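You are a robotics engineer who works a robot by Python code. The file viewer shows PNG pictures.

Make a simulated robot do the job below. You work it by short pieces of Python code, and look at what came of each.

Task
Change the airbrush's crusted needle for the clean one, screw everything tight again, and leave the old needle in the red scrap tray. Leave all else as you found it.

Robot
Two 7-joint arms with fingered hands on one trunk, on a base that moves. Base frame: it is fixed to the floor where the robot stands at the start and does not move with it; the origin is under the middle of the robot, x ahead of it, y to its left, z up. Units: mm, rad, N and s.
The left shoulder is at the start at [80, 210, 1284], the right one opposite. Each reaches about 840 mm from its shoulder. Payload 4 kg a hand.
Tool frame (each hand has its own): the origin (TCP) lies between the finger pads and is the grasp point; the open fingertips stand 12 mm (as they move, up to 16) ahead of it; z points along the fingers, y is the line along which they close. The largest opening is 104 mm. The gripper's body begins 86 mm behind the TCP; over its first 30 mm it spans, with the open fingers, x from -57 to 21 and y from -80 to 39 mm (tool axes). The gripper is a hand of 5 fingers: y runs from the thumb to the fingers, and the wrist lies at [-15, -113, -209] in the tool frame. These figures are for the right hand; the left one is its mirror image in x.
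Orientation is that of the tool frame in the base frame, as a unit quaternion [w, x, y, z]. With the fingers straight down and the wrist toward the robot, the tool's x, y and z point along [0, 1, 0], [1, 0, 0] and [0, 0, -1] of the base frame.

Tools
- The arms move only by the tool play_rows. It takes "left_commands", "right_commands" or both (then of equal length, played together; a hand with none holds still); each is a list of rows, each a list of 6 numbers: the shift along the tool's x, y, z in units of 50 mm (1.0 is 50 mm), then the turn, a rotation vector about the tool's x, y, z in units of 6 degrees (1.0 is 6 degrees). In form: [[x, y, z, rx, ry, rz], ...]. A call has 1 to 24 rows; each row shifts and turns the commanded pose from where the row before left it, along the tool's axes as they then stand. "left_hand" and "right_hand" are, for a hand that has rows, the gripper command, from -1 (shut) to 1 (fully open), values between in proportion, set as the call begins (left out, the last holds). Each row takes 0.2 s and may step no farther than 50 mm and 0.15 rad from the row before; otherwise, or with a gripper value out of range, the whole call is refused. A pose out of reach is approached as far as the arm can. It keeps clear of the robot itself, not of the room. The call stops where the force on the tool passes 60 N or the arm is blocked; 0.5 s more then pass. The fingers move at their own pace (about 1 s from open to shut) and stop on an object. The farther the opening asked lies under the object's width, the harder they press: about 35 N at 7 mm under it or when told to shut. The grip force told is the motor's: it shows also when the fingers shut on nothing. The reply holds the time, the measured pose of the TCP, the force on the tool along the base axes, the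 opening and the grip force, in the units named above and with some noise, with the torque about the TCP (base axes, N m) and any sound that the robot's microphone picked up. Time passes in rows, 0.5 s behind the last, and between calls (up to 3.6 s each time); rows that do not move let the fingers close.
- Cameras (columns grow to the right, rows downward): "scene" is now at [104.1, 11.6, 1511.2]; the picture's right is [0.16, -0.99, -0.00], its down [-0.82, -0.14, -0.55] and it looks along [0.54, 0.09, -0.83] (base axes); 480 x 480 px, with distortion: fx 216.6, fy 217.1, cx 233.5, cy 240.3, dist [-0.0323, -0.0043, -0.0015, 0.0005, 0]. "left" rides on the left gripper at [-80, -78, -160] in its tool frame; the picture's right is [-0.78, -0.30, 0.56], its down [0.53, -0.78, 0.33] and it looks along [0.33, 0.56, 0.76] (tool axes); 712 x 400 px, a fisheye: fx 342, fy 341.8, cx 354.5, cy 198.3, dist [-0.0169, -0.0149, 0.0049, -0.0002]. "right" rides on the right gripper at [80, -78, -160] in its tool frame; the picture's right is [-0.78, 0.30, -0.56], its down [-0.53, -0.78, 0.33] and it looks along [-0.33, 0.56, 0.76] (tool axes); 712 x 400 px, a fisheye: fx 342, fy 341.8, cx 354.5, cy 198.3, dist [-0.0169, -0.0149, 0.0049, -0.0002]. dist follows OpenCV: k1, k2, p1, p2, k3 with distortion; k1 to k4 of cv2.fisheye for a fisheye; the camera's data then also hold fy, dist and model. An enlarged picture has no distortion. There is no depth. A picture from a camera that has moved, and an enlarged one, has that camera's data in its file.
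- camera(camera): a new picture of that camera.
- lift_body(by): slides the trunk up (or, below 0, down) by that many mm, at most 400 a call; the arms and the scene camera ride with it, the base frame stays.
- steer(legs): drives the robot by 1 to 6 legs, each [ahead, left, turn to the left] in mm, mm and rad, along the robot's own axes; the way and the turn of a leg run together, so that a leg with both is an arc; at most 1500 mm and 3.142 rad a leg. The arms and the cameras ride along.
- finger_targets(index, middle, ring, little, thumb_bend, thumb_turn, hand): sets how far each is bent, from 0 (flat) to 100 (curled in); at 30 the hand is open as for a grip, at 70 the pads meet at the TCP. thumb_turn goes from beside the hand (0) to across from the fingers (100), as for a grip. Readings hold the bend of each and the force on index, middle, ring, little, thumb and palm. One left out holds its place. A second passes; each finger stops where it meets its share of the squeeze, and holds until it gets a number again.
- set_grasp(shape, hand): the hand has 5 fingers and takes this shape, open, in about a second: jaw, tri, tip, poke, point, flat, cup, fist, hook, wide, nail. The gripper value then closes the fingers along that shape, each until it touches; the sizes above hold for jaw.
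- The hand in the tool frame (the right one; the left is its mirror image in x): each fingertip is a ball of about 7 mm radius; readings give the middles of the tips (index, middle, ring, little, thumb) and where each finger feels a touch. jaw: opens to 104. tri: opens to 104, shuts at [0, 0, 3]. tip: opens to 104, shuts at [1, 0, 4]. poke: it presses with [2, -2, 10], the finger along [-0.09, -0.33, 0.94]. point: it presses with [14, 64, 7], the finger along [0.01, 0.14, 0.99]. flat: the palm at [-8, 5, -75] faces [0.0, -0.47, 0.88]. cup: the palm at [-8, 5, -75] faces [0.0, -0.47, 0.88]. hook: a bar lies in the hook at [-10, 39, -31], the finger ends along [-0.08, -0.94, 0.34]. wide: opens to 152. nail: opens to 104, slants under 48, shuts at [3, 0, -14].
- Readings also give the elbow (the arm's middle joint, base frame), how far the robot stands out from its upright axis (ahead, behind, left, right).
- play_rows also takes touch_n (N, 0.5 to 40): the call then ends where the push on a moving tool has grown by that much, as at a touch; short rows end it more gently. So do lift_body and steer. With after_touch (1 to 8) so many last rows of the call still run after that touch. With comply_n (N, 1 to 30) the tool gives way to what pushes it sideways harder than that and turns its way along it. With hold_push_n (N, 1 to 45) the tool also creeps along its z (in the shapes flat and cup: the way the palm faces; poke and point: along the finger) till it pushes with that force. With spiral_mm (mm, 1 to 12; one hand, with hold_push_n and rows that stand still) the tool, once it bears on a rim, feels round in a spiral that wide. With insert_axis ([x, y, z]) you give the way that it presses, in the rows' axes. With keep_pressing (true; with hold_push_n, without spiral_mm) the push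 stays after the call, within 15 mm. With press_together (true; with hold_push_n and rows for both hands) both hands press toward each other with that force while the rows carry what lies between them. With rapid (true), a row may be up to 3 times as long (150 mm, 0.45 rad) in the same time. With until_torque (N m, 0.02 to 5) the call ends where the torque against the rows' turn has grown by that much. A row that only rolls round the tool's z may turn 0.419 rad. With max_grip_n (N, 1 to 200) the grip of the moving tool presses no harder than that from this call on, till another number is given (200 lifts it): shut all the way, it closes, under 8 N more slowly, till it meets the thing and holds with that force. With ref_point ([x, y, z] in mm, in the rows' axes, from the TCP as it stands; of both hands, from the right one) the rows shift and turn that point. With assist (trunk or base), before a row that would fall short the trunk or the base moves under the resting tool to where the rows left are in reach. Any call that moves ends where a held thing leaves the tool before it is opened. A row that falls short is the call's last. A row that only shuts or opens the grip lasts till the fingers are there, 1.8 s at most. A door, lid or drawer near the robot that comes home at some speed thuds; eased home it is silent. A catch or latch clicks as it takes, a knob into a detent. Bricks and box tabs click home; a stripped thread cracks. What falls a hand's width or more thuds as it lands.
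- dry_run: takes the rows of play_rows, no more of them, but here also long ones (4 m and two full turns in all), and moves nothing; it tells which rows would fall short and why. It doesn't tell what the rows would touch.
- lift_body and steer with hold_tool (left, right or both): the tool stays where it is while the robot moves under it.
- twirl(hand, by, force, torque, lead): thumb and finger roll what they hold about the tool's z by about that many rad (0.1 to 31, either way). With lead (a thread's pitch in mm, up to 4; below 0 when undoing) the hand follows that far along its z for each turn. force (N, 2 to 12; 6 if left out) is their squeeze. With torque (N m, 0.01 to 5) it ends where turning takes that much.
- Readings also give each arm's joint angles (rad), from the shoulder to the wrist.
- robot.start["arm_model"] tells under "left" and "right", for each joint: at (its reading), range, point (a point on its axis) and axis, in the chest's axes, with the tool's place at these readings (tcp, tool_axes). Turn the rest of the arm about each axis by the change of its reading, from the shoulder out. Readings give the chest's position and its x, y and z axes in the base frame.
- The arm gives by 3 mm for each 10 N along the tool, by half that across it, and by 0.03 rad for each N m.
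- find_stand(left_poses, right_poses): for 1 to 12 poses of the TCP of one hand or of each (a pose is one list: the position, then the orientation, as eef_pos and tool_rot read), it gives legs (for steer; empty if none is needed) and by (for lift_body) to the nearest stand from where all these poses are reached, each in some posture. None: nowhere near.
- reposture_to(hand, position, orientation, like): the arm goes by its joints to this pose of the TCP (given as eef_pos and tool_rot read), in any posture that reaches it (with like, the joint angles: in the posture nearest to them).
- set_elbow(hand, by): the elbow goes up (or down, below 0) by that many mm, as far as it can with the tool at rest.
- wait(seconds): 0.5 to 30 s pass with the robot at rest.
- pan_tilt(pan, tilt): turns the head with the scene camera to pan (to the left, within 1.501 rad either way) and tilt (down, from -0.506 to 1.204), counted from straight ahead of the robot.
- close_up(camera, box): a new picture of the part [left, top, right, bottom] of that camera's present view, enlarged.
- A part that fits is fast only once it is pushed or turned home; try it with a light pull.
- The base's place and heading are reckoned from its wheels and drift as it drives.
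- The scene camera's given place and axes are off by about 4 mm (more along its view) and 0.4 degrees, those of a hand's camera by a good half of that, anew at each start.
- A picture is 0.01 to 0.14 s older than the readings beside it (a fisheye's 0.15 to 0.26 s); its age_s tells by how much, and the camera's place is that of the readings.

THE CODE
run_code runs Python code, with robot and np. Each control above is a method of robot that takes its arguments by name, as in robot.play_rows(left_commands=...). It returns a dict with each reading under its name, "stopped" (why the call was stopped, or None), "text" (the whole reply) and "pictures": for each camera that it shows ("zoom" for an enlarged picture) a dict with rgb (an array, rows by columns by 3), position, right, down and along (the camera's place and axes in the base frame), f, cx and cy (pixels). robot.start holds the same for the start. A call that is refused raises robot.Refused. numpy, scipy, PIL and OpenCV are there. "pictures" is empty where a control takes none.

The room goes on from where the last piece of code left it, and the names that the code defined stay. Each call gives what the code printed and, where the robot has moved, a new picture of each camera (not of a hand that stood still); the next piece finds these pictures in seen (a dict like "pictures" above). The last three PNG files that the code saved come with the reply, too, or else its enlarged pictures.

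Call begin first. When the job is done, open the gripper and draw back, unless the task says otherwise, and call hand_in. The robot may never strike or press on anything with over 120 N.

Request:
begin()

```text
The code runs in /workdir/runs/start0.
time: 0.0
left_eef_pos: [545.8, 227.2, 1057.3]
left_tool_rot: [0.0, 0.707, 0.707, 0.0]
left_contact_force: [0.3, 0.0, 0.2]
left_torque: [0.01, 0.0, 0.02]
left_opening: 103.4
left_grasp_force: 0.1
left_shape: jaw
left_bend: [30.0, 30.0, 30.0, 30.0, 30.0, 97.0]
left_finger forces: [0.0, 0.0, 0.0, 0.1, 0.1, 0.0]
left_fingertips: [[-6.9, 57.8, 2.4], [11.2, 58.3, 4.2], [28.2, 59.7, -0.1], [42.7, 56.7, -18.8], [0.5, -59.6, 1.9]]
left_joint angles: [0.14, 0.644, -0.066, 1.763, 0.086, -1.759, -0.028]
left_elbow: [242.9, 233.8, 1035.3]
right_eef_pos: [455.7, -209.5, 1077.0]
right_tool_rot: [-0.001, 0.707, 0.707, 0.0]
right_contact_force: [0.7, 0.1, 0.0]
right_torque: [-0.02, 0.01, 0.0]
right_opening: 103.8
right_grasp_force: 0.0
right_shape: jaw
right_bend: [30.0, 30.0, 30.0, 30.0, 30.0, 97.0]
right_finger forces: [0.1, 0.0, 0.0, 0.0, 0.0, 0.0]
right_fingertips: [[6.1, 58.2, 2.8], [-10.6, 58.7, 4.0], [-27.9, 59.0, -0.6], [-42.8, 57.2, -19.6], [-0.6, -59.1, 1.1]]
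right_joint angles: [0.171, 0.531, -0.129, 2.115, 0.096, -1.991, 0.031]
right_elbow: [210.5, -235.1, 1016.0]
trunk travel left (down, up): [-659.0, 181.0]
robot x, y, heading: [2.1, -0.6, 0.007]
stands out: [622.0, 270.0, 289.0, 285.0]
chest position: [3.7, -0.9, 1284.0]
chest axes: [[1.0, 0.0, -0.0025], [0.0, 1.0, 0.0], [0.0025, 0.0, 1.0]]
head pan, tilt: [0.162, 0.986]
at 0 s; pictures: scene, right, left
```

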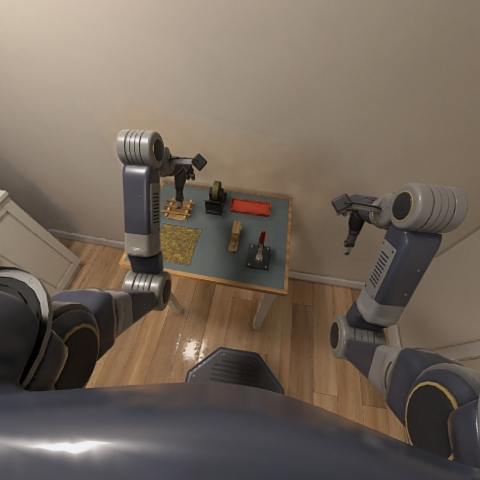

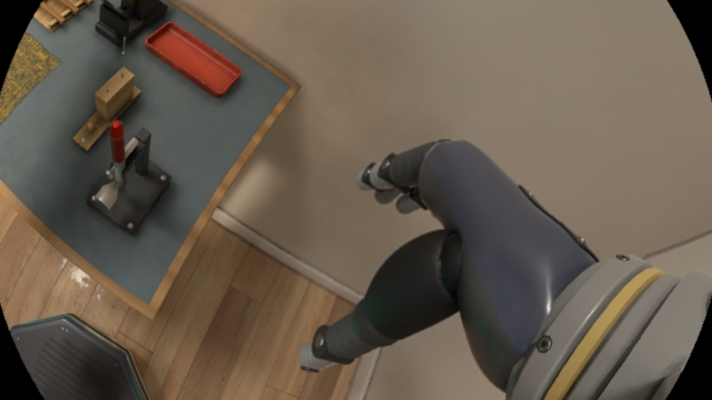

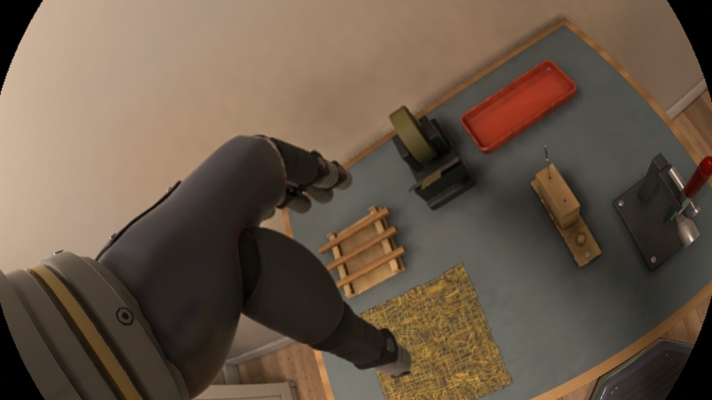

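```python
import os
from PIL import Image
def save(p,name):
    Image.fromarray(p['rgb'].astype(np.uint8)).save(name)
r=robot.close_up(camera='scene',box=[150,170,310,310]); save(r['pictures']['zoom'],'a.png')
print(r['pictures']['zoom'].keys(), r['pictures']['zoom']['rgb'].shape)
r=robot.close_up(camera='right',box=[50,100,210,250]); save(r['pictures']['zoom'],'b.png')
r=robot.close_up(camera='left',box=[500,130,712,290]); save(r['pictures']['zoom'],'c.png')
print(robot.start.keys())
print(robot.start['arm_model'])
```

```text
dict_keys(['position', 'right', 'down', 'along', 'f', 'cx', 'cy', 'age_s', 'rgb']) (480, 480, 3)
dict_keys(['stopped', 'text', 'time', 'left_eef_pos', 'left_tool_rot', 'left_contact_force', 'left_torque', 'left_opening', 'left_grasp_force', 'left_shape', 'left_bend', 'left_finger forces', 'left_fingertips', 'left_joint angles', 'left_elbow', 'right_eef_pos', 'right_tool_rot', 'right_contact_force', 'right_torque', 'right_opening', 'right_grasp_force', 'right_shape', 'right_bend', 'right_finger forces', 'right_fingertips', 'right_joint angles', 'right_elbow', 'trunk travel left (down, up)', 'robot x, y, heading', 'stands out', 'chest position', 'chest axes', 'head pan, tilt', 'pictures', 'arm_model'])
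{'left': {'at': [0.14032, 0.64472, -0.06702, 1.76243, 0.08587, -1.75842, -0.0288], 'range': [[-1.8675, 1.8675], [-1.15192, 2.16421], [-2.56563, 2.56563], [0.03491, 2.56563], [-2.86234, 2.86234], [-2.00713, 2.00713], [-3.00197, 3.00197]], 'point': [[76.6, 210.0, 70.3], [76.7, 210.0, 0.3], [130.5, 217.5, -71.5], [239.9, 234.3, -251.1], [289.4, 235.2, -166.4], [425.9, 240.9, -14.9], [468.2, 240.9, -70.6]], 'axis': [[-0.0025, 0.0, 1.0], [0.1399, -0.9902, 0.0003], [-0.5971, -0.0841, 0.7977], [0.0866, -0.9954, -0.0401], [-0.6691, -0.0283, -0.7426], [0.0229, -0.9996, 0.0174], [-0.6049, 0.0, 0.7963]], 'slides': [False, False, False, False, False, False, False], 'tcp': [540.2, 225.9, -223.7], 'tool_axes': [[0.0, 1.0, 0.0], [1.0, 0.0, 0.0039], [0.0039, 0.0, -1.0]]}, 'right': {'at': [0.17034, 0.5311, -0.12933, 2.11551, 0.09582, -1.99229, 0.03211], 'range': [[-1.8675, 1.8675], [-1.15192, 2.16421], [-2.56563, 2.56563], [0.03491, 2.56563], [-2.86234, 2.86234], [-2.00713, 2.00713], [-3.00197, 3.00197]], 'point': [[76.6, -210.0, 70.3], [76.7, -210.0, 0.3], [121.9, -217.8, -77.2], [209.9, -235.4, -268.1], [238.3, -231.0, -174.4], [335.9, -225.0, 4.7], [378.3, -225.0, -51.1]], 'axis': [[0.0025, 0.0, -1.0], [-0.1695, -0.9855, -0.0005], [0.5013, -0.0858, -0.861], [-0.0587, -0.9961, 0.0651], [0.4786, 0.0292, 0.8775], [0.0255, -0.9995, 0.0194], [0.6051, 0.0, -0.7962]], 'slides': [False, False, False, False, False, False, False], 'tcp': [450.3, -210.0, -204.1], 'tool_axes': [[0.0, 1.0, 0.0], [1.0, 0.0, 0.0041], [0.0041, 0.0, -1.0]]}}
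at 0 s; pictures: a.png, b.png, c.png
```

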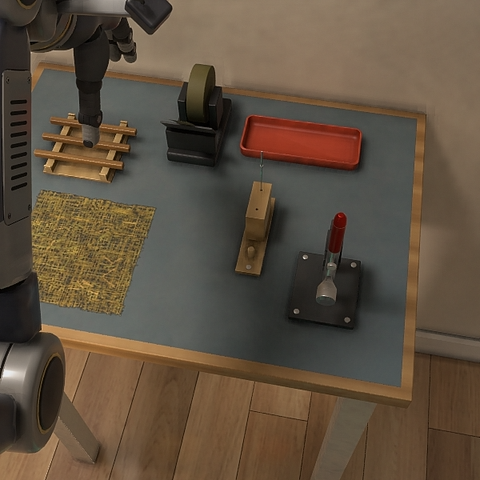

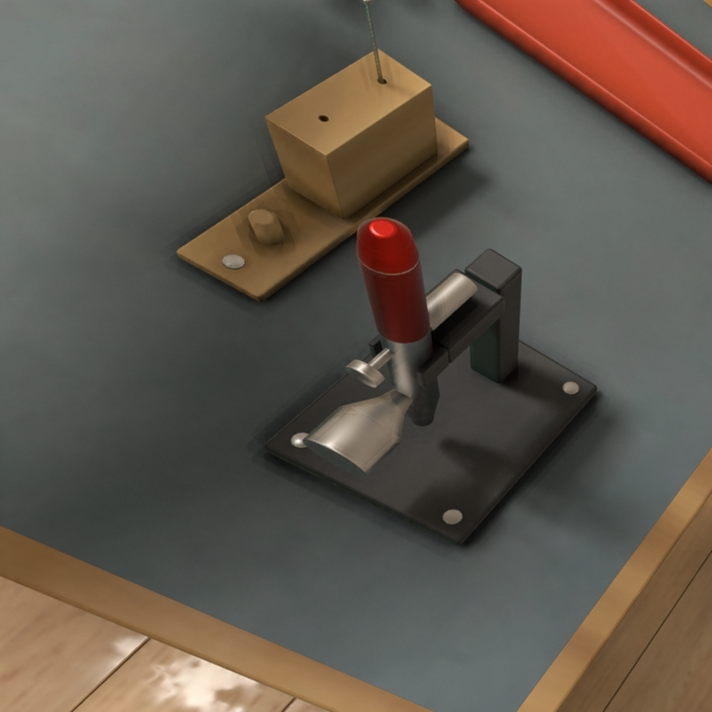

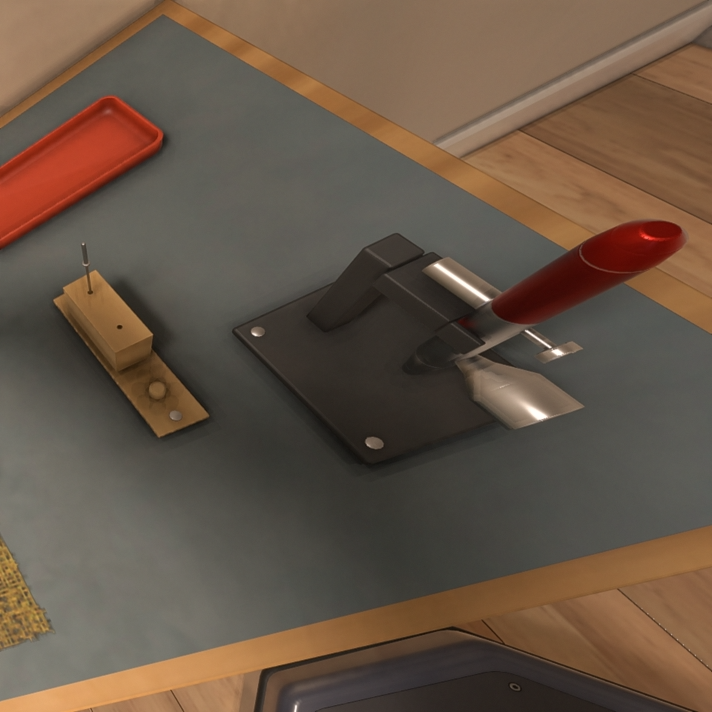

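```python
import cv2
from scipy.spatial.transform import Rotation as Rot
np.set_printoptions(precision=2,suppress=True,linewidth=160)
def ray(p,u,v):
    m=p.get('model')
    if 'dist' in p and p['dist'] is not None and np.any(p['dist']):
        K=np.array([[p['f'],0,p['cx']],[0,p.get('fy',p['f']),p['cy']],[0,0,1.]])
        pt=np.array([[[u,v]]],float)
        if len(p['dist'])==4: x,y=cv2.fisheye.undistortPoints(pt,K,np.array(p['dist'],float))[0,0]
        else: x,y=cv2.undistortPoints(pt,K,np.array(p['dist'],float))[0,0]
    else:
        x=(u-p['cx'])/p['f']; y=(v-p['cy'])/p.get('fy',p['f'])
    d=np.array(p['along'])+x*np.array(p['right'])+y*np.array(p['down'])
    return np.array(p['position'],float),d/np.linalg.norm(d)
def proj(p,X):
    d=np.array(X,float)-np.array(p['position']); c=np.array([d@p['right'],d@p['down'],d@p['along']])
    if 'dist' in p and p['dist'] is not None and np.any(p['dist']):
        K=np.array([[p['f'],0,p['cx']],[0,p.get('fy',p['f']),p['cy']],[0,0,1.]])
        if len(p['dist'])==4: return cv2.fisheye.projectPoints(c.reshape(1,1,3),np.zeros(3),np.zeros(3),K,np.array(p['dist'],float))[0][0,0]
        return cv2.projectPoints(c.reshape(1,1,3),np.zeros(3),np.zeros(3),K,np.array(p['dist'],float))[0][0,0]
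    return np.array([p['cx']+p['f']*c[0]/c[2],p['cy']+p.get('fy',p['f'])*c[1]/c[2]])
def tri(*rays):
    A=np.zeros((3,3));b=np.zeros(3)
    for o,d in rays:
        M=np.eye(3)-np.outer(d,d);A+=M;b+=M@o
    X=np.linalg.solve(A,b)
    return X,[round(float(np.linalg.norm(np.cross(X-o,d))),2) for o,d in rays]
def onz(r,z):
    o,d=r; return o+d*(z-o[2])/d[2]
def zoom(cam,box,name=None):
    p=robot.close_up(camera=cam,box=[int(round(b)) for b in box])['pictures']['zoom']
    if name: save(p,name)
    return p
S=zoom('scene',[150,170,310,310]);Rr=zoom('right',[50,100,210,250]);L=zoom('left',[500,130,712,290])
for k,v in robot.start['pictures'].items(): print(k,{a:b for a,b in v.items() if a!='rgb'})
print({a:b for a,b in Rr.items() if a!='rgb'})
print('handle top',tri(ray(S,341,216),ray(Rr,381,228),ray(L,662,231)))
print('hole needle',tri(ray(S,261,190),ray(Rr,382,81),ray(L,90,292)))
print('hole empty',tri(ray(S,257,209),ray(Rr,323,118),ray(L,119,327)))
print('peg',tri(ray(S,251,250),ray(Rr,261,217),ray(L,157,390)))
print('screw',tri(ray(S,249,267),ray(Rr,233,261),ray(L,175,415)))
print('plate screw',tri(ray(S,296,312),ray(Rr,299,440),ray(L,374,442)))
print('needle top',tri(ray(S,262,152),ray(L,84,243)))
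```

```text
scene {'position': array([ 104.1,   11.6, 1511.2]), 'right': array([ 0.16, -0.99, -0.  ]), 'down': array([-0.82, -0.14, -0.55]), 'along': array([ 0.54,  0.09, -0.83]), 'f': 216.6, 'cx': 233.5, 'cy': 240.3, 'fy': 217.1, 'dist': array([-0.03, -0.  , -0.  ,  0.  ,  0.  ]), 'model': 'radial', 'age_s': 0.037}
right {'position': array([ 376.9, -129.8, 1238. ]), 'right': array([ 0.3 , -0.78,  0.56]), 'down': array([-0.78, -0.54, -0.33]), 'along': array([ 0.56, -0.33, -0.76]), 'f': 342.0, 'cx': 354.5, 'cy': 198.3, 'fy': 341.8, 'dist': array([-0.02, -0.01,  0.  , -0.  ]), 'model': 'fisheye', 'age_s': 0.197}
left {'position': array([ 468.4,  144.9, 1217.3]), 'right': array([-0.3 , -0.78, -0.56]), 'down': array([-0.78,  0.54, -0.33]), 'along': array([ 0.56,  0.33, -0.76]), 'f': 342.0, 'cx': 354.5, 'cy': 198.3, 'fy': 341.8, 'dist': array([-0.02, -0.01,  0.  , -0.  ]), 'model': 'fisheye', 'age_s': 0.213}
{'position': array([ 376.9, -129.8, 1238. ]), 'right': array([ 0.3 , -0.78,  0.56]), 'down': array([-0.78, -0.54, -0.33]), 'along': array([ 0.56, -0.33, -0.76]), 'f': 787.4, 'cx': 1067.9, 'cy': 441.2, 'age_s': 0.197}
handle top (array([489.18, -19.6 , 983.89]), [3.04, 2.39, 1.12])
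hole needle (array([605.59,  78.04, 856.77]), [3.63, 2.3, 1.68])
hole empty (array([574.6 ,  78.69, 857.03]), [3.48, 2.35, 1.65])
peg (array([535.95,  80.07, 821.78]), [3.05, 2.47, 2.17])
screw (array([518.63,  79.68, 808.25]), [3.24, 2.46, 1.68])
plate screw (array([464.38,  12.33, 811.4 ]), [3.22, 2.48, 1.4])
needle top (array([598.21,  79.25, 942.18]), [0.35, 0.35])
at 0 s; pictures: 005_zoom.png, 006_zoom.png, 007_zoom.png
```

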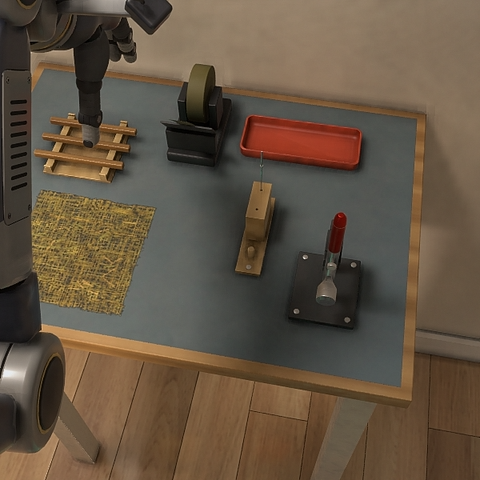

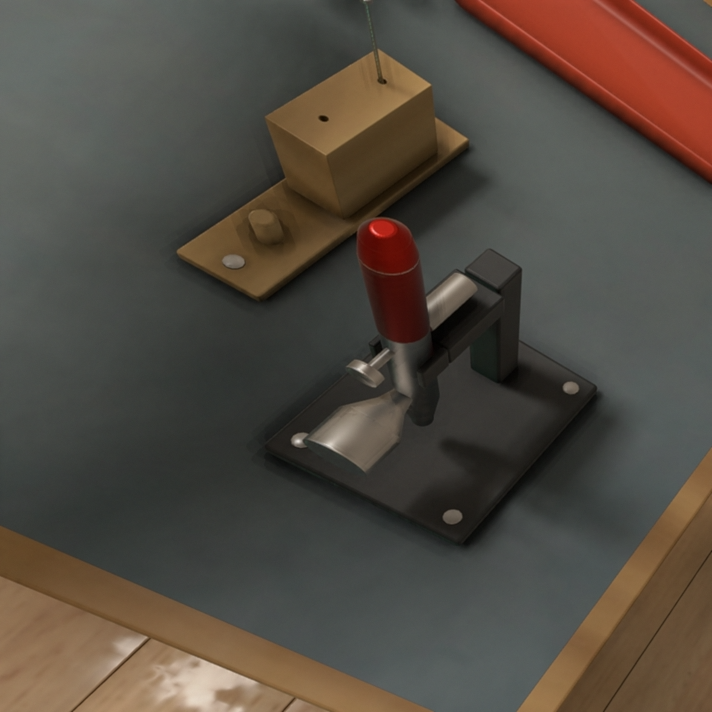

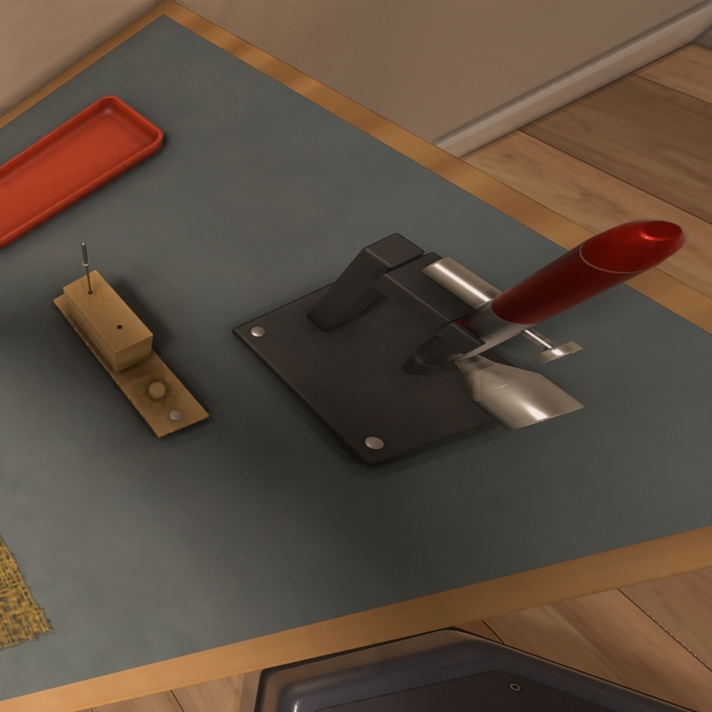

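```python
ST=dict(robot.start)
def upd(r):
    for k,v in r.items():
        if k not in('pictures',): ST[k]=v
    return r
def q2R(q): return Rot.from_quat([q[1],q[2],q[3],q[0]]).as_matrix()
def R2q(R):
    q=Rot.from_matrix(R).as_quat(); return [float(q[3]),float(q[0]),float(q[1]),float(q[2])]
def pose(h): return np.array(ST[h+'_eef_pos'],float),q2R(ST[h+'_tool_rot'])
RD=np.array([[0,1,0],[1,0,0],[0,0,-1.]]).T
def Rz(deg): return Rot.from_euler('z',deg,degrees=True).as_matrix()
def mkrows(p0,R0,p1,R1,step=30,astep=0.1,n=None):
    rv=Rot.from_matrix(R0.T@R1).as_rotvec()
    if n is None: n=max(1,int(np.ceil(np.linalg.norm(p1-p0)/step)),int(np.ceil(np.linalg.norm(rv)/astep)))
    rows=[];R=R0.copy()
    for i in range(n):
        d=R.T@(p1-p0)/n
        rows.append([float(x) for x in list(d/50)+list(np.degrees(rv/n)/6)])
        R=R@Rot.from_rotvec(rv/n).as_matrix()
    return rows
def brief(h,r=None):
    p,R=pose(h)
    print(h,'t',ST['time'],'pos',p,'rotv-from-down(deg)',np.degrees(Rot.from_matrix(R@RD.T).as_rotvec()),'F',ST[h+'_contact_force'],'T',ST[h+'_torque'],'open',ST[h+'_opening'],'grip',ST[h+'_grasp_force'],'ff',ST[h+'_finger forces'],'stopped',ST.get('stopped'))
def extra(r):
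    keys=[k for k in ST.keys()]
    for l in r['text'].split('\n'):
        k=l.split(':')[0]
        if k.startswith('left_') or k.startswith('right_') or k in('time','trunk travel left (down, up)','robot x, y, heading','stands out','chest position','chest axes','head pan, tilt'):
            if 'touch' not in k: continue
        print('  |',l)
def play(h,rows,**kw):
    r=upd(robot.play_rows(**{h+'_commands':rows},**kw)); return r
def move(h,p1,R1=None,step=30,astep=0.1,pad=0,quiet=False,**kw):
    p0,R0=pose(h)
    if R1 is None: R1=R0
    rows=mkrows(p0,R0,np.array(p1,float),R1,step,astep)+[[0]*6]*pad
    for i in range(0,len(rows),24):
        r=play(h,rows[i:i+24],**kw)
        if r['stopped']: break
    if not quiet: brief(h); extra(r)
    return r
def dry(h,p1,R1):
    p0,R0=pose(h)
    rows=mkrows(p0,R0,np.array(p1,float),R1,50,0.14)
    print(robot.dry_run(**{h+'_commands':rows})['text'])
RL=np.array([[0,0,-1],[1,0,0],[0,-1,0.]]).T
dry('left',[448,190,980],RL)
dry('right',[489,-20,1030],RD)
dry('right',[489,-20,900],RD)
dry('right',[603,79,1080],RD)
dry('right',[690,30,900],RD)
print(robot.find_stand(right_poses=[[489,-20,1120]+R2q(RD),[489,-20,930]+R2q(RD),[603,79,1080]+R2q(RD),[536,80,880]+R2q(RD),[690,30,860]+R2q(RD)])['text'])
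```

```text
every row is in reach
left fingertips at the last pose, as now bent (base frame): [[505.0, 186.0, 987.0], [506.0, 185.0, 970.0], [507.0, 189.0, 953.0], [504.0, 208.0, 938.0], [388.0, 187.0, 981.0]]
every row is in reach
right fingertips at the last pose, as now bent (base frame): [[546.0, -14.0, 1028.0], [547.0, -31.0, 1027.0], [547.0, -48.0, 1031.0], [545.0, -63.0, 1050.0], [429.0, -20.0, 1028.0]]
every row is in reach
right fingertips at the last pose, as now bent (base frame): [[546.0, -15.0, 898.0], [547.0, -32.0, 897.0], [547.0, -49.0, 901.0], [545.0, -64.0, 920.0], [429.0, -21.0, 899.0]]
every row is in reach
right fingertips at the last pose, as now bent (base frame): [[660.0, 84.0, 1078.0], [661.0, 67.0, 1077.0], [661.0, 50.0, 1081.0], [659.0, 35.0, 1100.0], [543.0, 78.0, 1078.0]]
every row is in reach
right fingertips at the last pose, as now bent (base frame): [[747.0, 35.0, 898.0], [748.0, 18.0, 897.0], [748.0, 1.0, 901.0], [746.0, -14.0, 920.0], [630.0, 29.0, 899.0]]
legs: [[75.0, 75.0, 0.0]]
by: -100.0
at 0 s; pictures: scene
```

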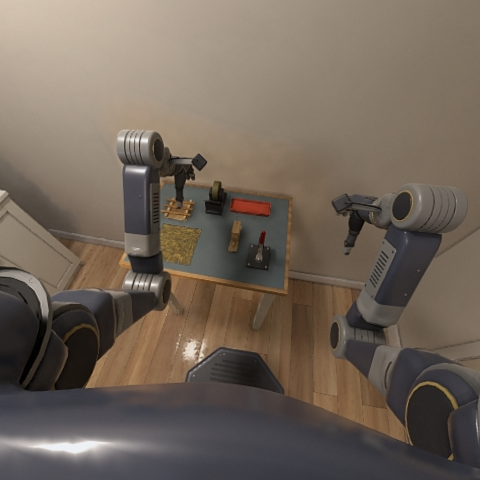

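```python
dry('right',[489,-20,1120],RD)
dry('right',[690,30,860],RD)
dry('right',[536,80,880],RD)
r=move('left',[448,190,980],RL,left_hand=-0.8)
print(r['text'])
```

```text
every row is in reach
right fingertips at the last pose, as now bent (base frame): [[546.0, -14.0, 1118.0], [547.0, -31.0, 1117.0], [547.0, -48.0, 1121.0], [545.0, -63.0, 1140.0], [429.0, -20.0, 1118.0]]
every row is in reach
right fingertips at the last pose, as now bent (base frame): [[747.0, 35.0, 858.0], [748.0, 18.0, 857.0], [748.0, 1.0, 861.0], [746.0, -14.0, 880.0], [630.0, 29.0, 859.0]]
every row is in reach
right fingertips at the last pose, as now bent (base frame): [[593.0, 85.0, 878.0], [594.0, 68.0, 877.0], [594.0, 51.0, 881.0], [592.0, 37.0, 900.0], [476.0, 79.0, 878.0]]
left t 4.3 pos [446.8 188.4 980.4] rotv-from-down(deg) [-89.89   0.09   0.27] F [1.0, -0.4, 0.6] T [-0.01, 0.04, 0.03] open 9.6 grip 0.0 ff [0.0, 0.0, 0.0, 0.0, 0.0, 0.0] stopped None
  | left joints allow a turn about the tool's z of: [1.047, -1.222]
time: 4.3
left_eef_pos: [446.8, 188.4, 980.4]
left_tool_rot: [0.499, 0.499, 0.502, -0.5]
left_contact_force: [1.0, -0.4, 0.6]
left_torque: [-0.01, 0.04, 0.03]
left_opening: 9.6
left_grasp_force: 0.0
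left_shape: jaw
left_bend: [66.0, 66.0, 66.0, 66.0, 66.0, 100.0]
left_finger forces: [0.0, 0.0, 0.0, 0.0, 0.0, 0.0]
left_fingertips: [[-5.8, 11.9, 3.6], [11.0, 11.7, 4.4], [27.4, 13.0, 0.3], [43.4, 15.4, -12.1], [-0.2, -13.1, 2.6]]
left_joint angles: [0.223, 0.122, 0.476, 1.339, 1.506, -1.613, -0.122]
left_elbow: [101.5, 204.0, 983.0]
right_eef_pos: [455.9, -209.5, 1077.0]
right_tool_rot: [-0.001, 0.707, 0.707, 0.0]
right_contact_force: [-0.1, 1.2, -0.1]
right_torque: [0.02, 0.01, 0.02]
right_opening: 103.8
right_grasp_force: 0.1
right_shape: jaw
right_bend: [30.0, 30.0, 30.0, 30.0, 30.0, 97.0]
right_finger forces: [0.0, 0.1, 0.0, 0.1, 0.1, 0.0]
right_fingertips: [[6.1, 58.2, 2.8], [-10.6, 58.7, 4.0], [-27.9, 59.0, -0.6], [-42.8, 57.2, -19.6], [-0.6, -59.1, 1.1]]
right_joint angles: [0.171, 0.532, -0.129, 2.112, 0.096, -1.991, 0.031]
right_elbow: [213.2, -233.7, 1015.9]
left joints allow a turn about the tool's z of: [1.047, -1.222]
trunk travel left (down, up): [-659.0, 181.0]
robot x, y, heading: [2.1, -0.6, 0.007]
stands out: [532.0, 270.0, 449.0, 284.0]
chest position: [3.8, 1.0, 1283.8]
chest axes: [[1.0, 0.0, -0.0021], [0.0, 1.0, -0.0002], [0.0021, 0.0002, 1.0]]
head pan, tilt: [0.162, 0.986]
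at 4 s; pictures: scene, left
```

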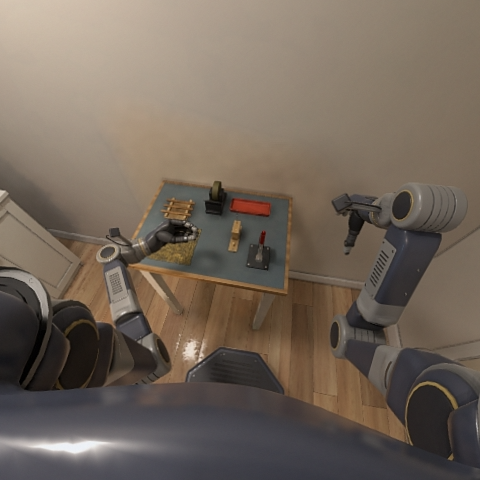

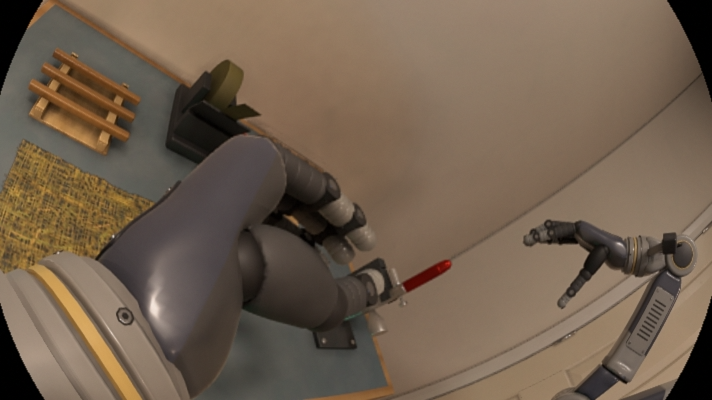

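```python
from PIL import ImageDraw
def campic(cam):
    r=robot.camera(camera=cam); return r['pictures'][cam]
CAMT={'left':dict(o=np.array([-80,-78,-160.])),'right':dict(o=np.array([80,-78,-160.]))}
def look(cam,X,half,name=None,up=(0,0,1),N=800,base=None,grid=True):
    p=base if base is not None else campic(cam)
    X=np.array(X,float);C=np.array(p['position'],float)
    a=X-C;D=np.linalg.norm(a);a/=D
    rt=np.cross(a,np.array(up,float));rt/=np.linalg.norm(rt);dn=np.cross(a,rt)
    pts=np.array([proj(p,X+half*(i*rt+j*dn)) for i,j in[(-1,0),(1,0),(0,1),(0,-1),(.75,.75),(-.75,.75),(.75,-.75),(-.75,-.75)]])
    H,W=p['rgb'].shape[:2]
    lo=np.maximum(np.floor(pts.min(0)),0);hi=np.minimum(np.ceil(pts.max(0)),[W,H])
    z=robot.close_up(camera=cam,box=[int(lo[0]),int(lo[1]),int(hi[0]),int(hi[1])])['pictures']['zoom']
    f=N/2*D/half
    v=dict(position=np.array(z['position'],float),right=rt,down=dn,along=a,f=f,cx=N/2,cy=N/2)
    Kv=np.array([[f,0,N/2],[0,f,N/2],[0,0,1]]);Kz=np.array([[z['f'],0,z['cx']],[0,z['f'],z['cy']],[0,0,1]])
    Hm=Kz@np.array([z['right'],z['down'],z['along']])@np.array([rt,dn,a]).T@np.linalg.inv(Kv)
    v['rgb']=cv2.warpPerspective(np.ascontiguousarray(z['rgb']),Hm,(N,N),flags=cv2.INTER_CUBIC|cv2.WARP_INVERSE_MAP)
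    v['mmpp']=D/f; v['z']=z; v['cam']=cam
    if cam!='scene': v['pose']=pose(cam)
    if name: show(v,name,grid=grid)
    return v
def show(v,name,marks=(),grid=True,gain=1.0):
    im=Image.fromarray(np.clip(v['rgb']*gain,0,255).astype(np.uint8));d=ImageDraw.Draw(im)
    W,H=im.size
    if grid:
        for i in range(0,W,50):
            d.line([(i,0),(i,8)],fill=(255,255,0)); 
            if i%100==0:d.text((i+2,8),str(i),fill=(255,255,0))
        for i in range(0,H,50):
            d.line([(0,i),(8,i)],fill=(255,255,0)); 
            if i%100==0:d.text((10,i-4),str(i),fill=(255,255,0))
    for X in marks:
        u,w=proj(v,X); d.line([(u-6,w),(u+6,w)],fill=(0,255,0));d.line([(u,w-6),(u,w+6)],fill=(0,255,0))
    im.save(name)
r=move('left',[440,170,915],RL)
A1=look('left',[489,-20,930],75,'a.png')
A2=look('right',[489,-20,930],75,'b.png')
A3=look('right',[603,79,900],70,'c.png')
print(A1['z']['f'],A1['z']['rgb'].shape, A1['position'])
```

```text
left t 5.4 pos [440.3 170.7 914.7] rotv-from-down(deg) [-90.06  -0.27  -0.18] F [-0.2, 0.0, 1.1] T [0.0, -0.02, -0.01] open 9.6 grip 0.2 ff [0.0, 0.0, 0.0, 0.1, 0.1, 0.1] stopped None
  | left joints allow a turn about the tool's z of: [0.873, -1.571]
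1490.8 (712, 712, 3) [363.2 329.4 994.5]
at 5 s; pictures: scene, left, a.png, b.png, c.png
```

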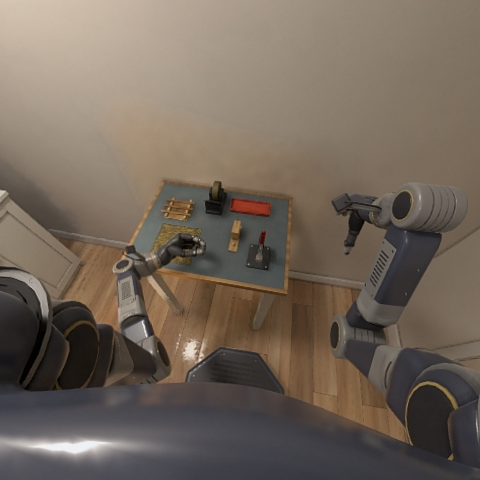

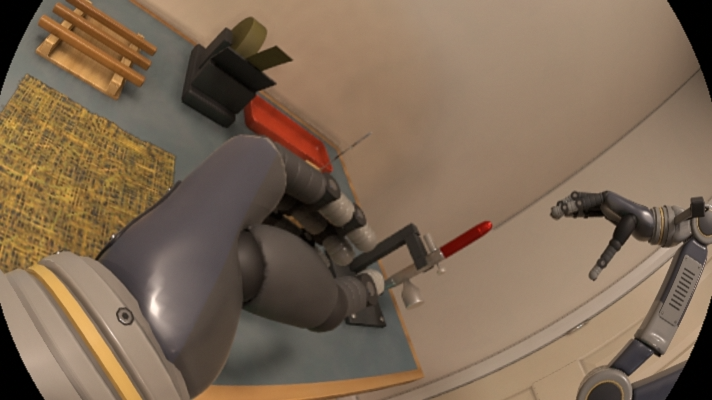

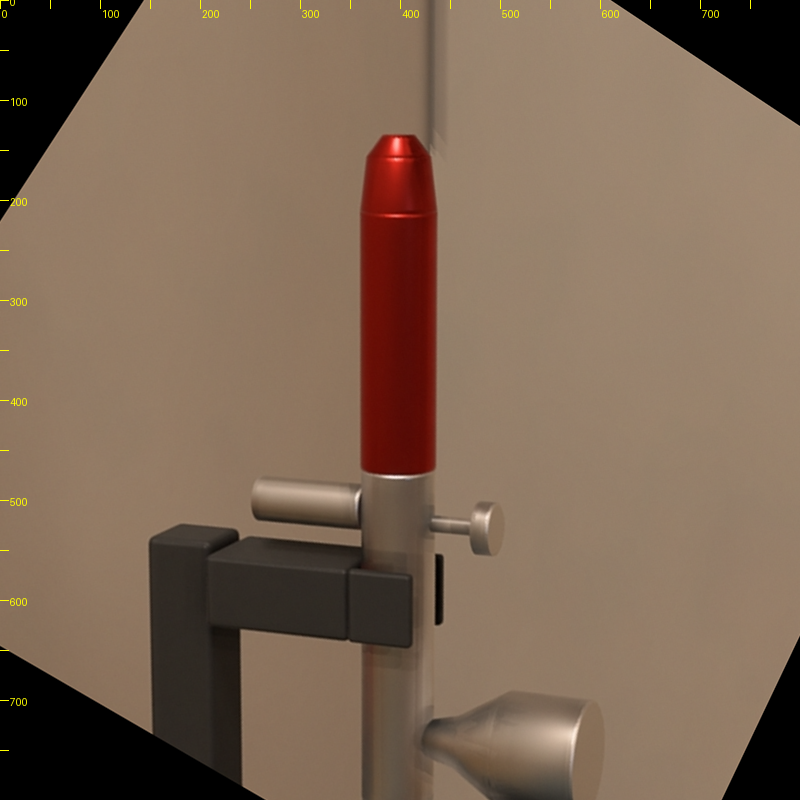

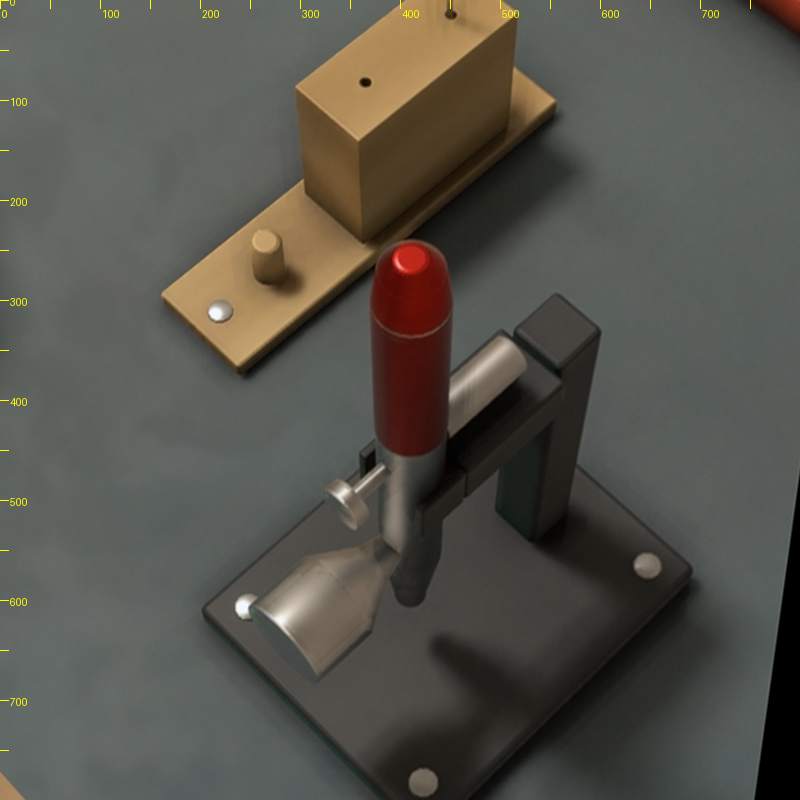

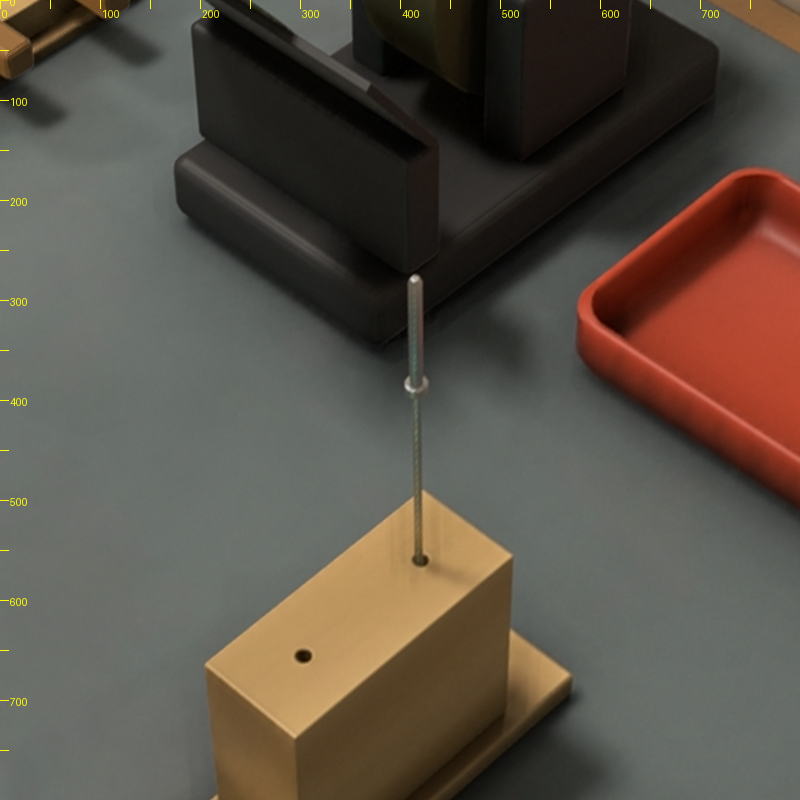

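```python
print('handle top',tri(ray(A1,399,135),ray(A2,411,258)))
r=upd(robot.set_grasp(shape='tip',hand='right'))
print(r['right_fingertips'],r['right_opening'],r['right_bend'])
Z=[[0]*6]
for g in (-0.4,-0.7,-0.85,-1):
    r=play('right',Z*3,right_hand=g)
    print(g,r['right_fingertips'],r['right_opening'],r['right_bend'],r['right_grasp_force'],r['right_finger forces'],r['right_eef_pos'],r['right_tool_rot'])
B=look('right',pose('right')[0],40,'a.png')
B2=look('left',pose('right')[0]+[0,0,40],90,'b.png')
```

```text
handle top (array([490.18, -20.99, 979.58]), [0.68, 0.68])
[[-0.5, 58.2, 1.8], [-9.0, -4.1, -42.0], [-25.2, -6.9, -52.5], [-35.8, -10.0, -54.7], [-0.6, -59.1, 1.1]] 97.7 [31.0, 90.0, 93.0, 92.0, 33.0, 97.0]
-0.4 [[-0.2, 22.0, 4.4], [-8.1, -4.3, -47.2], [-24.7, -6.9, -55.5], [-36.0, -8.3, -62.0], [1.0, -24.0, 2.9]] 30.2 [58.0, 93.0, 95.0, 96.0, 59.0, 100.0] 0.0 [0.0, 0.0, 0.0, 0.0, 0.0, 0.0] [454.7, -209.7, 1077.8] [-0.001, 0.707, 0.707, 0.0]
-0.7 [[-0.3, 13.7, 4.0], [-8.1, -4.3, -47.2], [-25.0, -7.4, -56.0], [-36.0, -8.3, -62.0], [0.4, -15.6, 2.7]] 12.2 [64.0, 93.0, 95.0, 96.0, 65.0, 100.0] 0.0 [0.1, 0.0, 0.0, 0.0, 0.0, 0.0] [454.7, -209.7, 1077.7] [-0.001, 0.707, 0.707, 0.0]
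-0.85 [[1.2, 11.1, 2.6], [-8.1, -4.3, -47.2], [-25.3, -6.1, -55.1], [-37.1, -7.5, -61.9], [0.3, -12.6, 3.1]] 10.1 [67.0, 93.0, 95.0, 96.0, 67.0, 100.0] 0.1 [0.1, 0.1, 0.0, 0.0, 0.0, 0.1] [454.7, -209.7, 1077.7] [-0.001, 0.707, 0.707, 0.0]
-1 [[5.6, -17.5, -7.8], [-8.8, -1.5, -53.6], [-23.8, -7.4, -60.9], [-34.8, -7.3, -66.3], [-4.9, 9.5, -4.2]] 1.0 [78.0, 96.0, 99.0, 100.0, 79.0, 100.0] 35.0 [0.1, 0.0, 0.1, 0.1, 0.0, 0.0] [454.7, -209.7, 1077.7] [-0.001, 0.707, 0.707, 0.0]
at 13 s; pictures: scene, right, a.png, b.png
```

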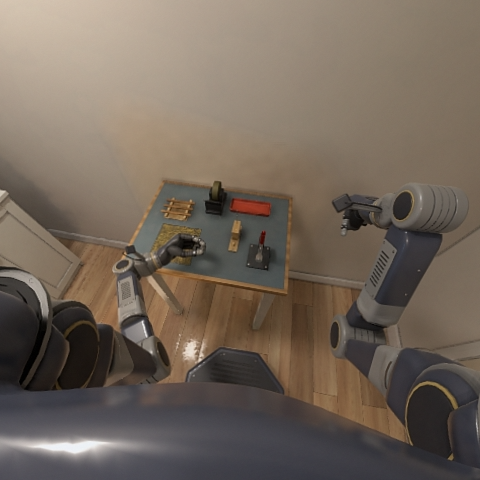

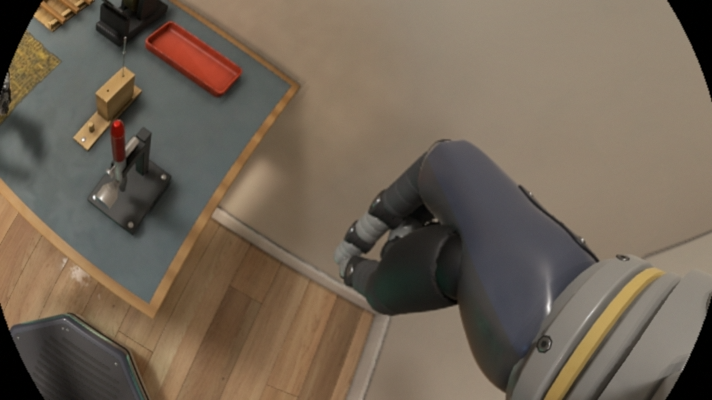

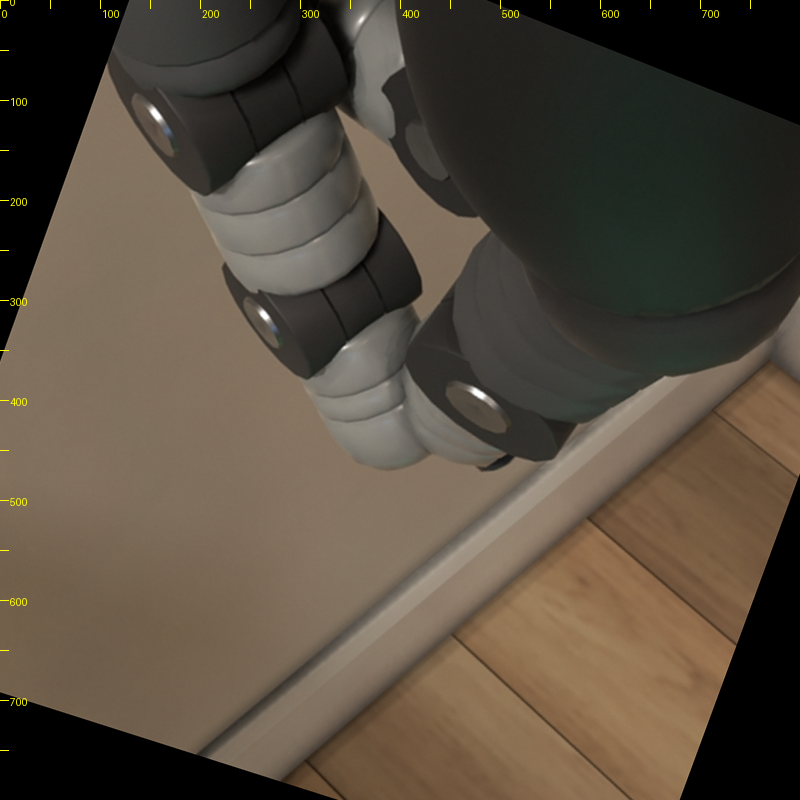

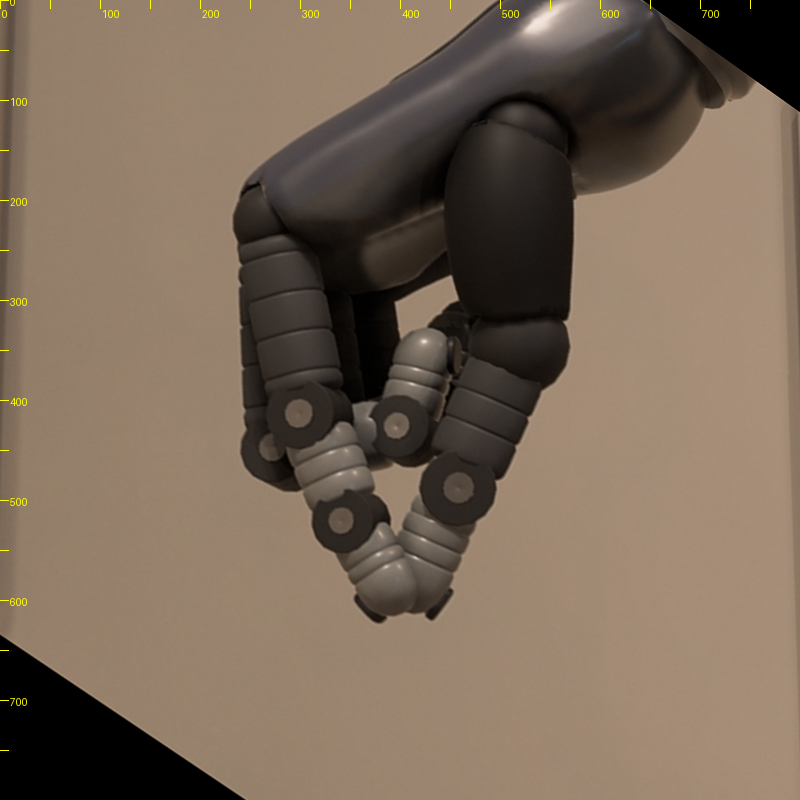

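```python
np.set_printoptions(precision=4)
for i in range(3):
    rr=robot.camera(camera='right');p=rr['pictures']['right'];print(p['position'],p['right'],p['along'],list(rr.keys())[:4])
np.set_printoptions(precision=2)
r=move('right',[490,-21,1050],RD,right_hand=-0.3,pad=2)
print(r['right_joint angles'],r['right_elbow'],r['chest position'],r['left_eef_pos'])
C1=look('right',[520,30,830],110,'a.png')
```

```text
[ 375.8 -131.1 1238. ] [ 0.2964 -0.7765  0.5559] [ 0.5534 -0.3348 -0.7627] ['stopped', 'text', 'taken', 'pictures']
[ 375.8 -131.1 1238. ] [ 0.2964 -0.7765  0.5559] [ 0.5534 -0.3348 -0.7627] ['stopped', 'text', 'taken', 'pictures']
[ 375.8 -131.1 1238. ] [ 0.2964 -0.7765  0.5559] [ 0.5534 -0.3348 -0.7627] ['stopped', 'text', 'taken', 'pictures']
right t 15.4 pos [ 491.4  -19.8 1048.5] rotv-from-down(deg) [0.   0.16 0.  ] F [-0.8, 0.9, -0.7] T [-0.01, -0.01, 0.0] open 36.3 grip 0.0 ff [0.1, 0.0, 0.0, 0.0, 0.1, 0.0] stopped None
  | right joints allow a turn about the tool's z of: [2.793, -3.665]
[-0.269, 0.63, -0.344, 1.789, -0.157, -1.841, 0.522] [237.5, -175.0, 1029.5] [3.8, 1.2, 1283.8] [440.1, 171.0, 914.4]
at 15 s; pictures: scene, right, a.png
```

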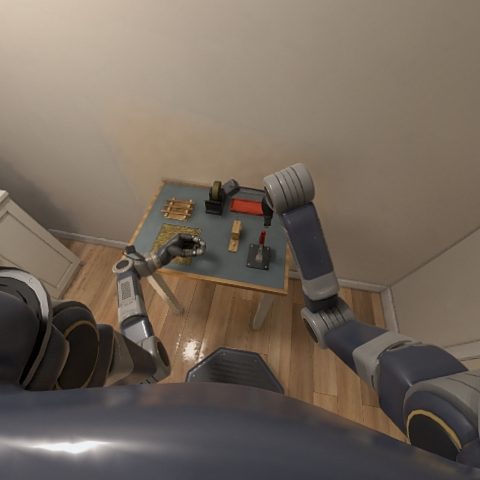

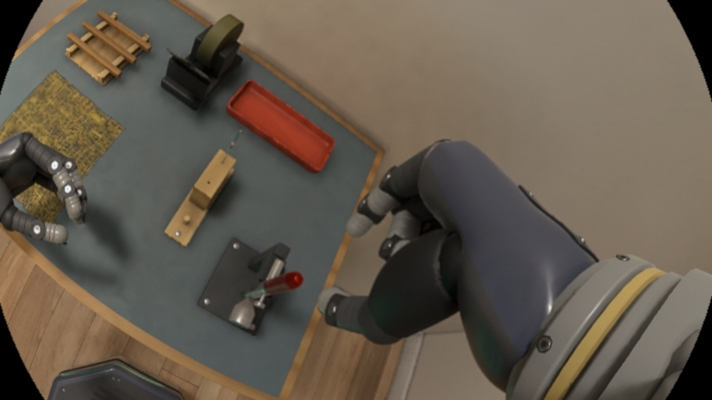

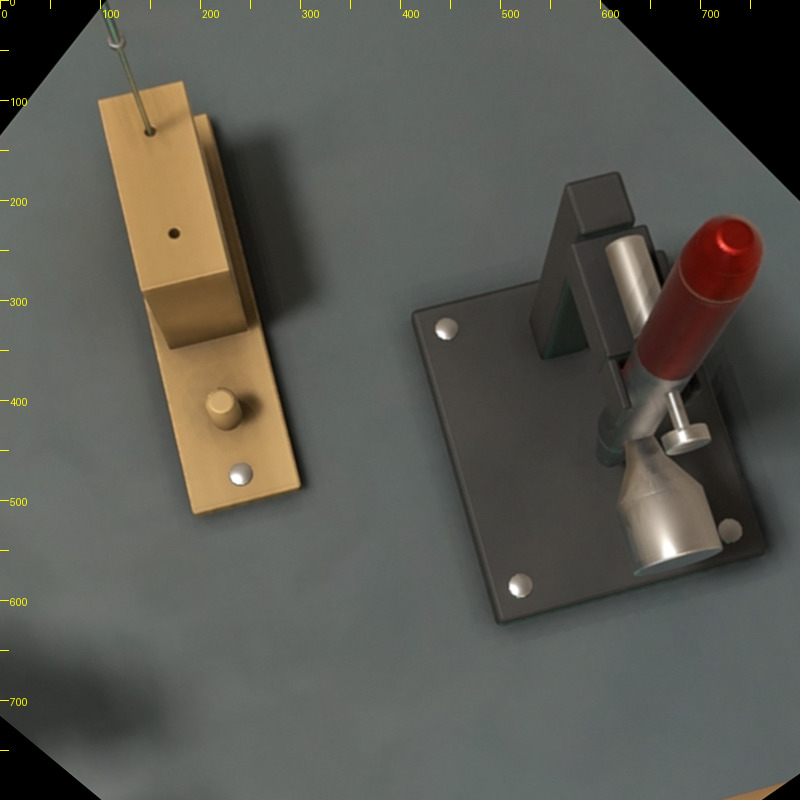

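```python
FEAT={'hole':[574.6,78.7,857.],'sB':[518.6,79.7,808.],'sFL':[464.4,12.3,811.],'sBL':list(onz(ray(C1,446,328),811)),'sFR':list(onz(ray(C1,730,531),811))}
print(FEAT)
def ortho(z,X,half=12,N=240):
    X=np.array(X,float)
    src=np.array([proj(z,X+[a*half,b*half,0]) for a,b in[(1,1),(1,-1),(-1,-1),(-1,1)]],np.float32)
    dst=np.array([[0,0],[N,0],[N,N],[0,N]],np.float32)
    Hm=cv2.getPerspectiveTransform(dst,src)
    im=cv2.warpPerspective(np.ascontiguousarray(z['rgb']),Hm,(N,N),flags=cv2.INTER_CUBIC|cv2.WARP_INVERSE_MAP)
    return im,(lambda u,v: X+np.array([half-v*2*half/N,half-u*2*half/N,0]))
def zat(cam,X,base,px=30):
    u,v=proj(base,X);H,W=base['rgb'].shape[:2]
    if not(px<u<W-px and px<v<H-px): return None
    return zoom(cam,[u-px,v-px,u+px,v+px])
VIEWS=[]
def gather(cam):
    b=campic(cam);d={}
    for k,X in FEAT.items():
        z=zat(cam,X,b)
        if z is not None: d[k]=z
    VIEWS.append(dict(cam=cam,base=b,pose=pose(cam),z=d))
gather('right')
for p,yaw in [([500,0,1030],35),([520,20,1030],70),([520,-40,1030],-35),([540,-30,1030],-70),([560,-10,1020],0),([450,-80,1020],0)]:
    move('right',p,Rz(yaw)@RD,pad=3)
    gather('right')
def montage(ims,name,cols):
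    h,w=ims[0].shape[:2];rows=(len(ims)+cols-1)//cols
    M=np.zeros((rows*h,cols*w,3),np.uint8)
    for i,im in enumerate(ims): M[i//cols*h:(i//cols+1)*h,i%cols*w:(i%cols+1)*w]=im
    Image.fromarray(M).save(name)
ims=[]
for V in VIEWS:
    for k,X in FEAT.items():
        ims.append(ortho(V['z'][k],X,12,160)[0] if k in V['z'] else np.zeros((160,160,3),np.uint8))
montage(ims,'a.png',5)
```

```text
{'hole': [574.6, 78.7, 857.0], 'sB': [518.6, 79.7, 808.0], 'sFL': [464.4, 12.3, 811.0], 'sBL': [np.float64(542.8920075860859), np.float64(9.457014950220533), np.float64(811.0)], 'sFR': [np.float64(463.04077497552896), np.float64(-50.25578719715959), np.float64(811.0)]}
right t 17.5 pos [ 497.6   -2.  1031.6] rotv-from-down(deg) [-0.33 -0.33 34.87] F [0.0, 0.3, 0.4] T [-0.01, 0.02, 0.02] open 36.3 grip 0.1 ff [0.1, 0.0, 0.1, 0.0, 0.0, 0.1] stopped None
  | right joints allow a turn about the tool's z of: [3.316, -2.967]
right t 19.6 pos [ 521.5   19.6 1029.6] rotv-from-down(deg) [ 0.    0.35 70.3 ] F [0.0, -0.5, -0.2] T [-0.02, 0.0, -0.02] open 36.3 grip 0.1 ff [0.0, 0.0, 0.0, 0.0, 0.0, 0.1] stopped None
  | right joints allow a turn about the tool's z of: [3.142, -1.571]
right t 24.1 pos [ 517.7  -37.4 1029.7] rotv-from-down(deg) [  0.41   0.08 -35.08] F [-0.3, 0.4, -0.5] T [-0.01, -0.02, -0.01] open 36.3 grip 0.2 ff [0.0, 0.1, 0.0, 0.0, 0.0, 0.1] stopped None
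  | right joints allow a turn about the tool's z of: [2.094, -4.189]
right t 26.8 pos [ 540.8  -30.6 1030.2] rotv-from-down(deg) [ -0.09   0.09 -70.08] F [-1.0, -0.1, -0.2] T [-0.05, 0.01, 0.0] open 36.3 grip 0.0 ff [0.1, 0.1, 0.0, 0.0, 0.0, 0.0] stopped None
  | right joints allow a turn about the tool's z of: [0.873, -3.84]
right t 30.1 pos [ 560.7  -10.6 1020. ] rotv-from-down(deg) [ 0.24 -0.24  0.  ] F [0.1, -0.3, 0.7] T [-0.01, 0.02, 0.03] open 36.3 grip 0.0 ff [0.0, 0.1, 0.0, 0.0, 0.0, 0.1] stopped None
  | right joints allow a turn about the tool's z of: [1.92, -2.443]
right t 32.4 pos [ 451.9  -79.5 1020.7] rotv-from-down(deg) [-0.08  0.24 -0.16] F [-0.3, 0.6, -0.2] T [0.0, -0.01, -0.01] open 36.3 grip 0.1 ff [0.0, 0.0, 0.0, 0.0, 0.1, 0.0] stopped None
  | right joints allow a turn about the tool's z of: [3.142, -4.014]
at 32 s; pictures: scene, right, a.png
```

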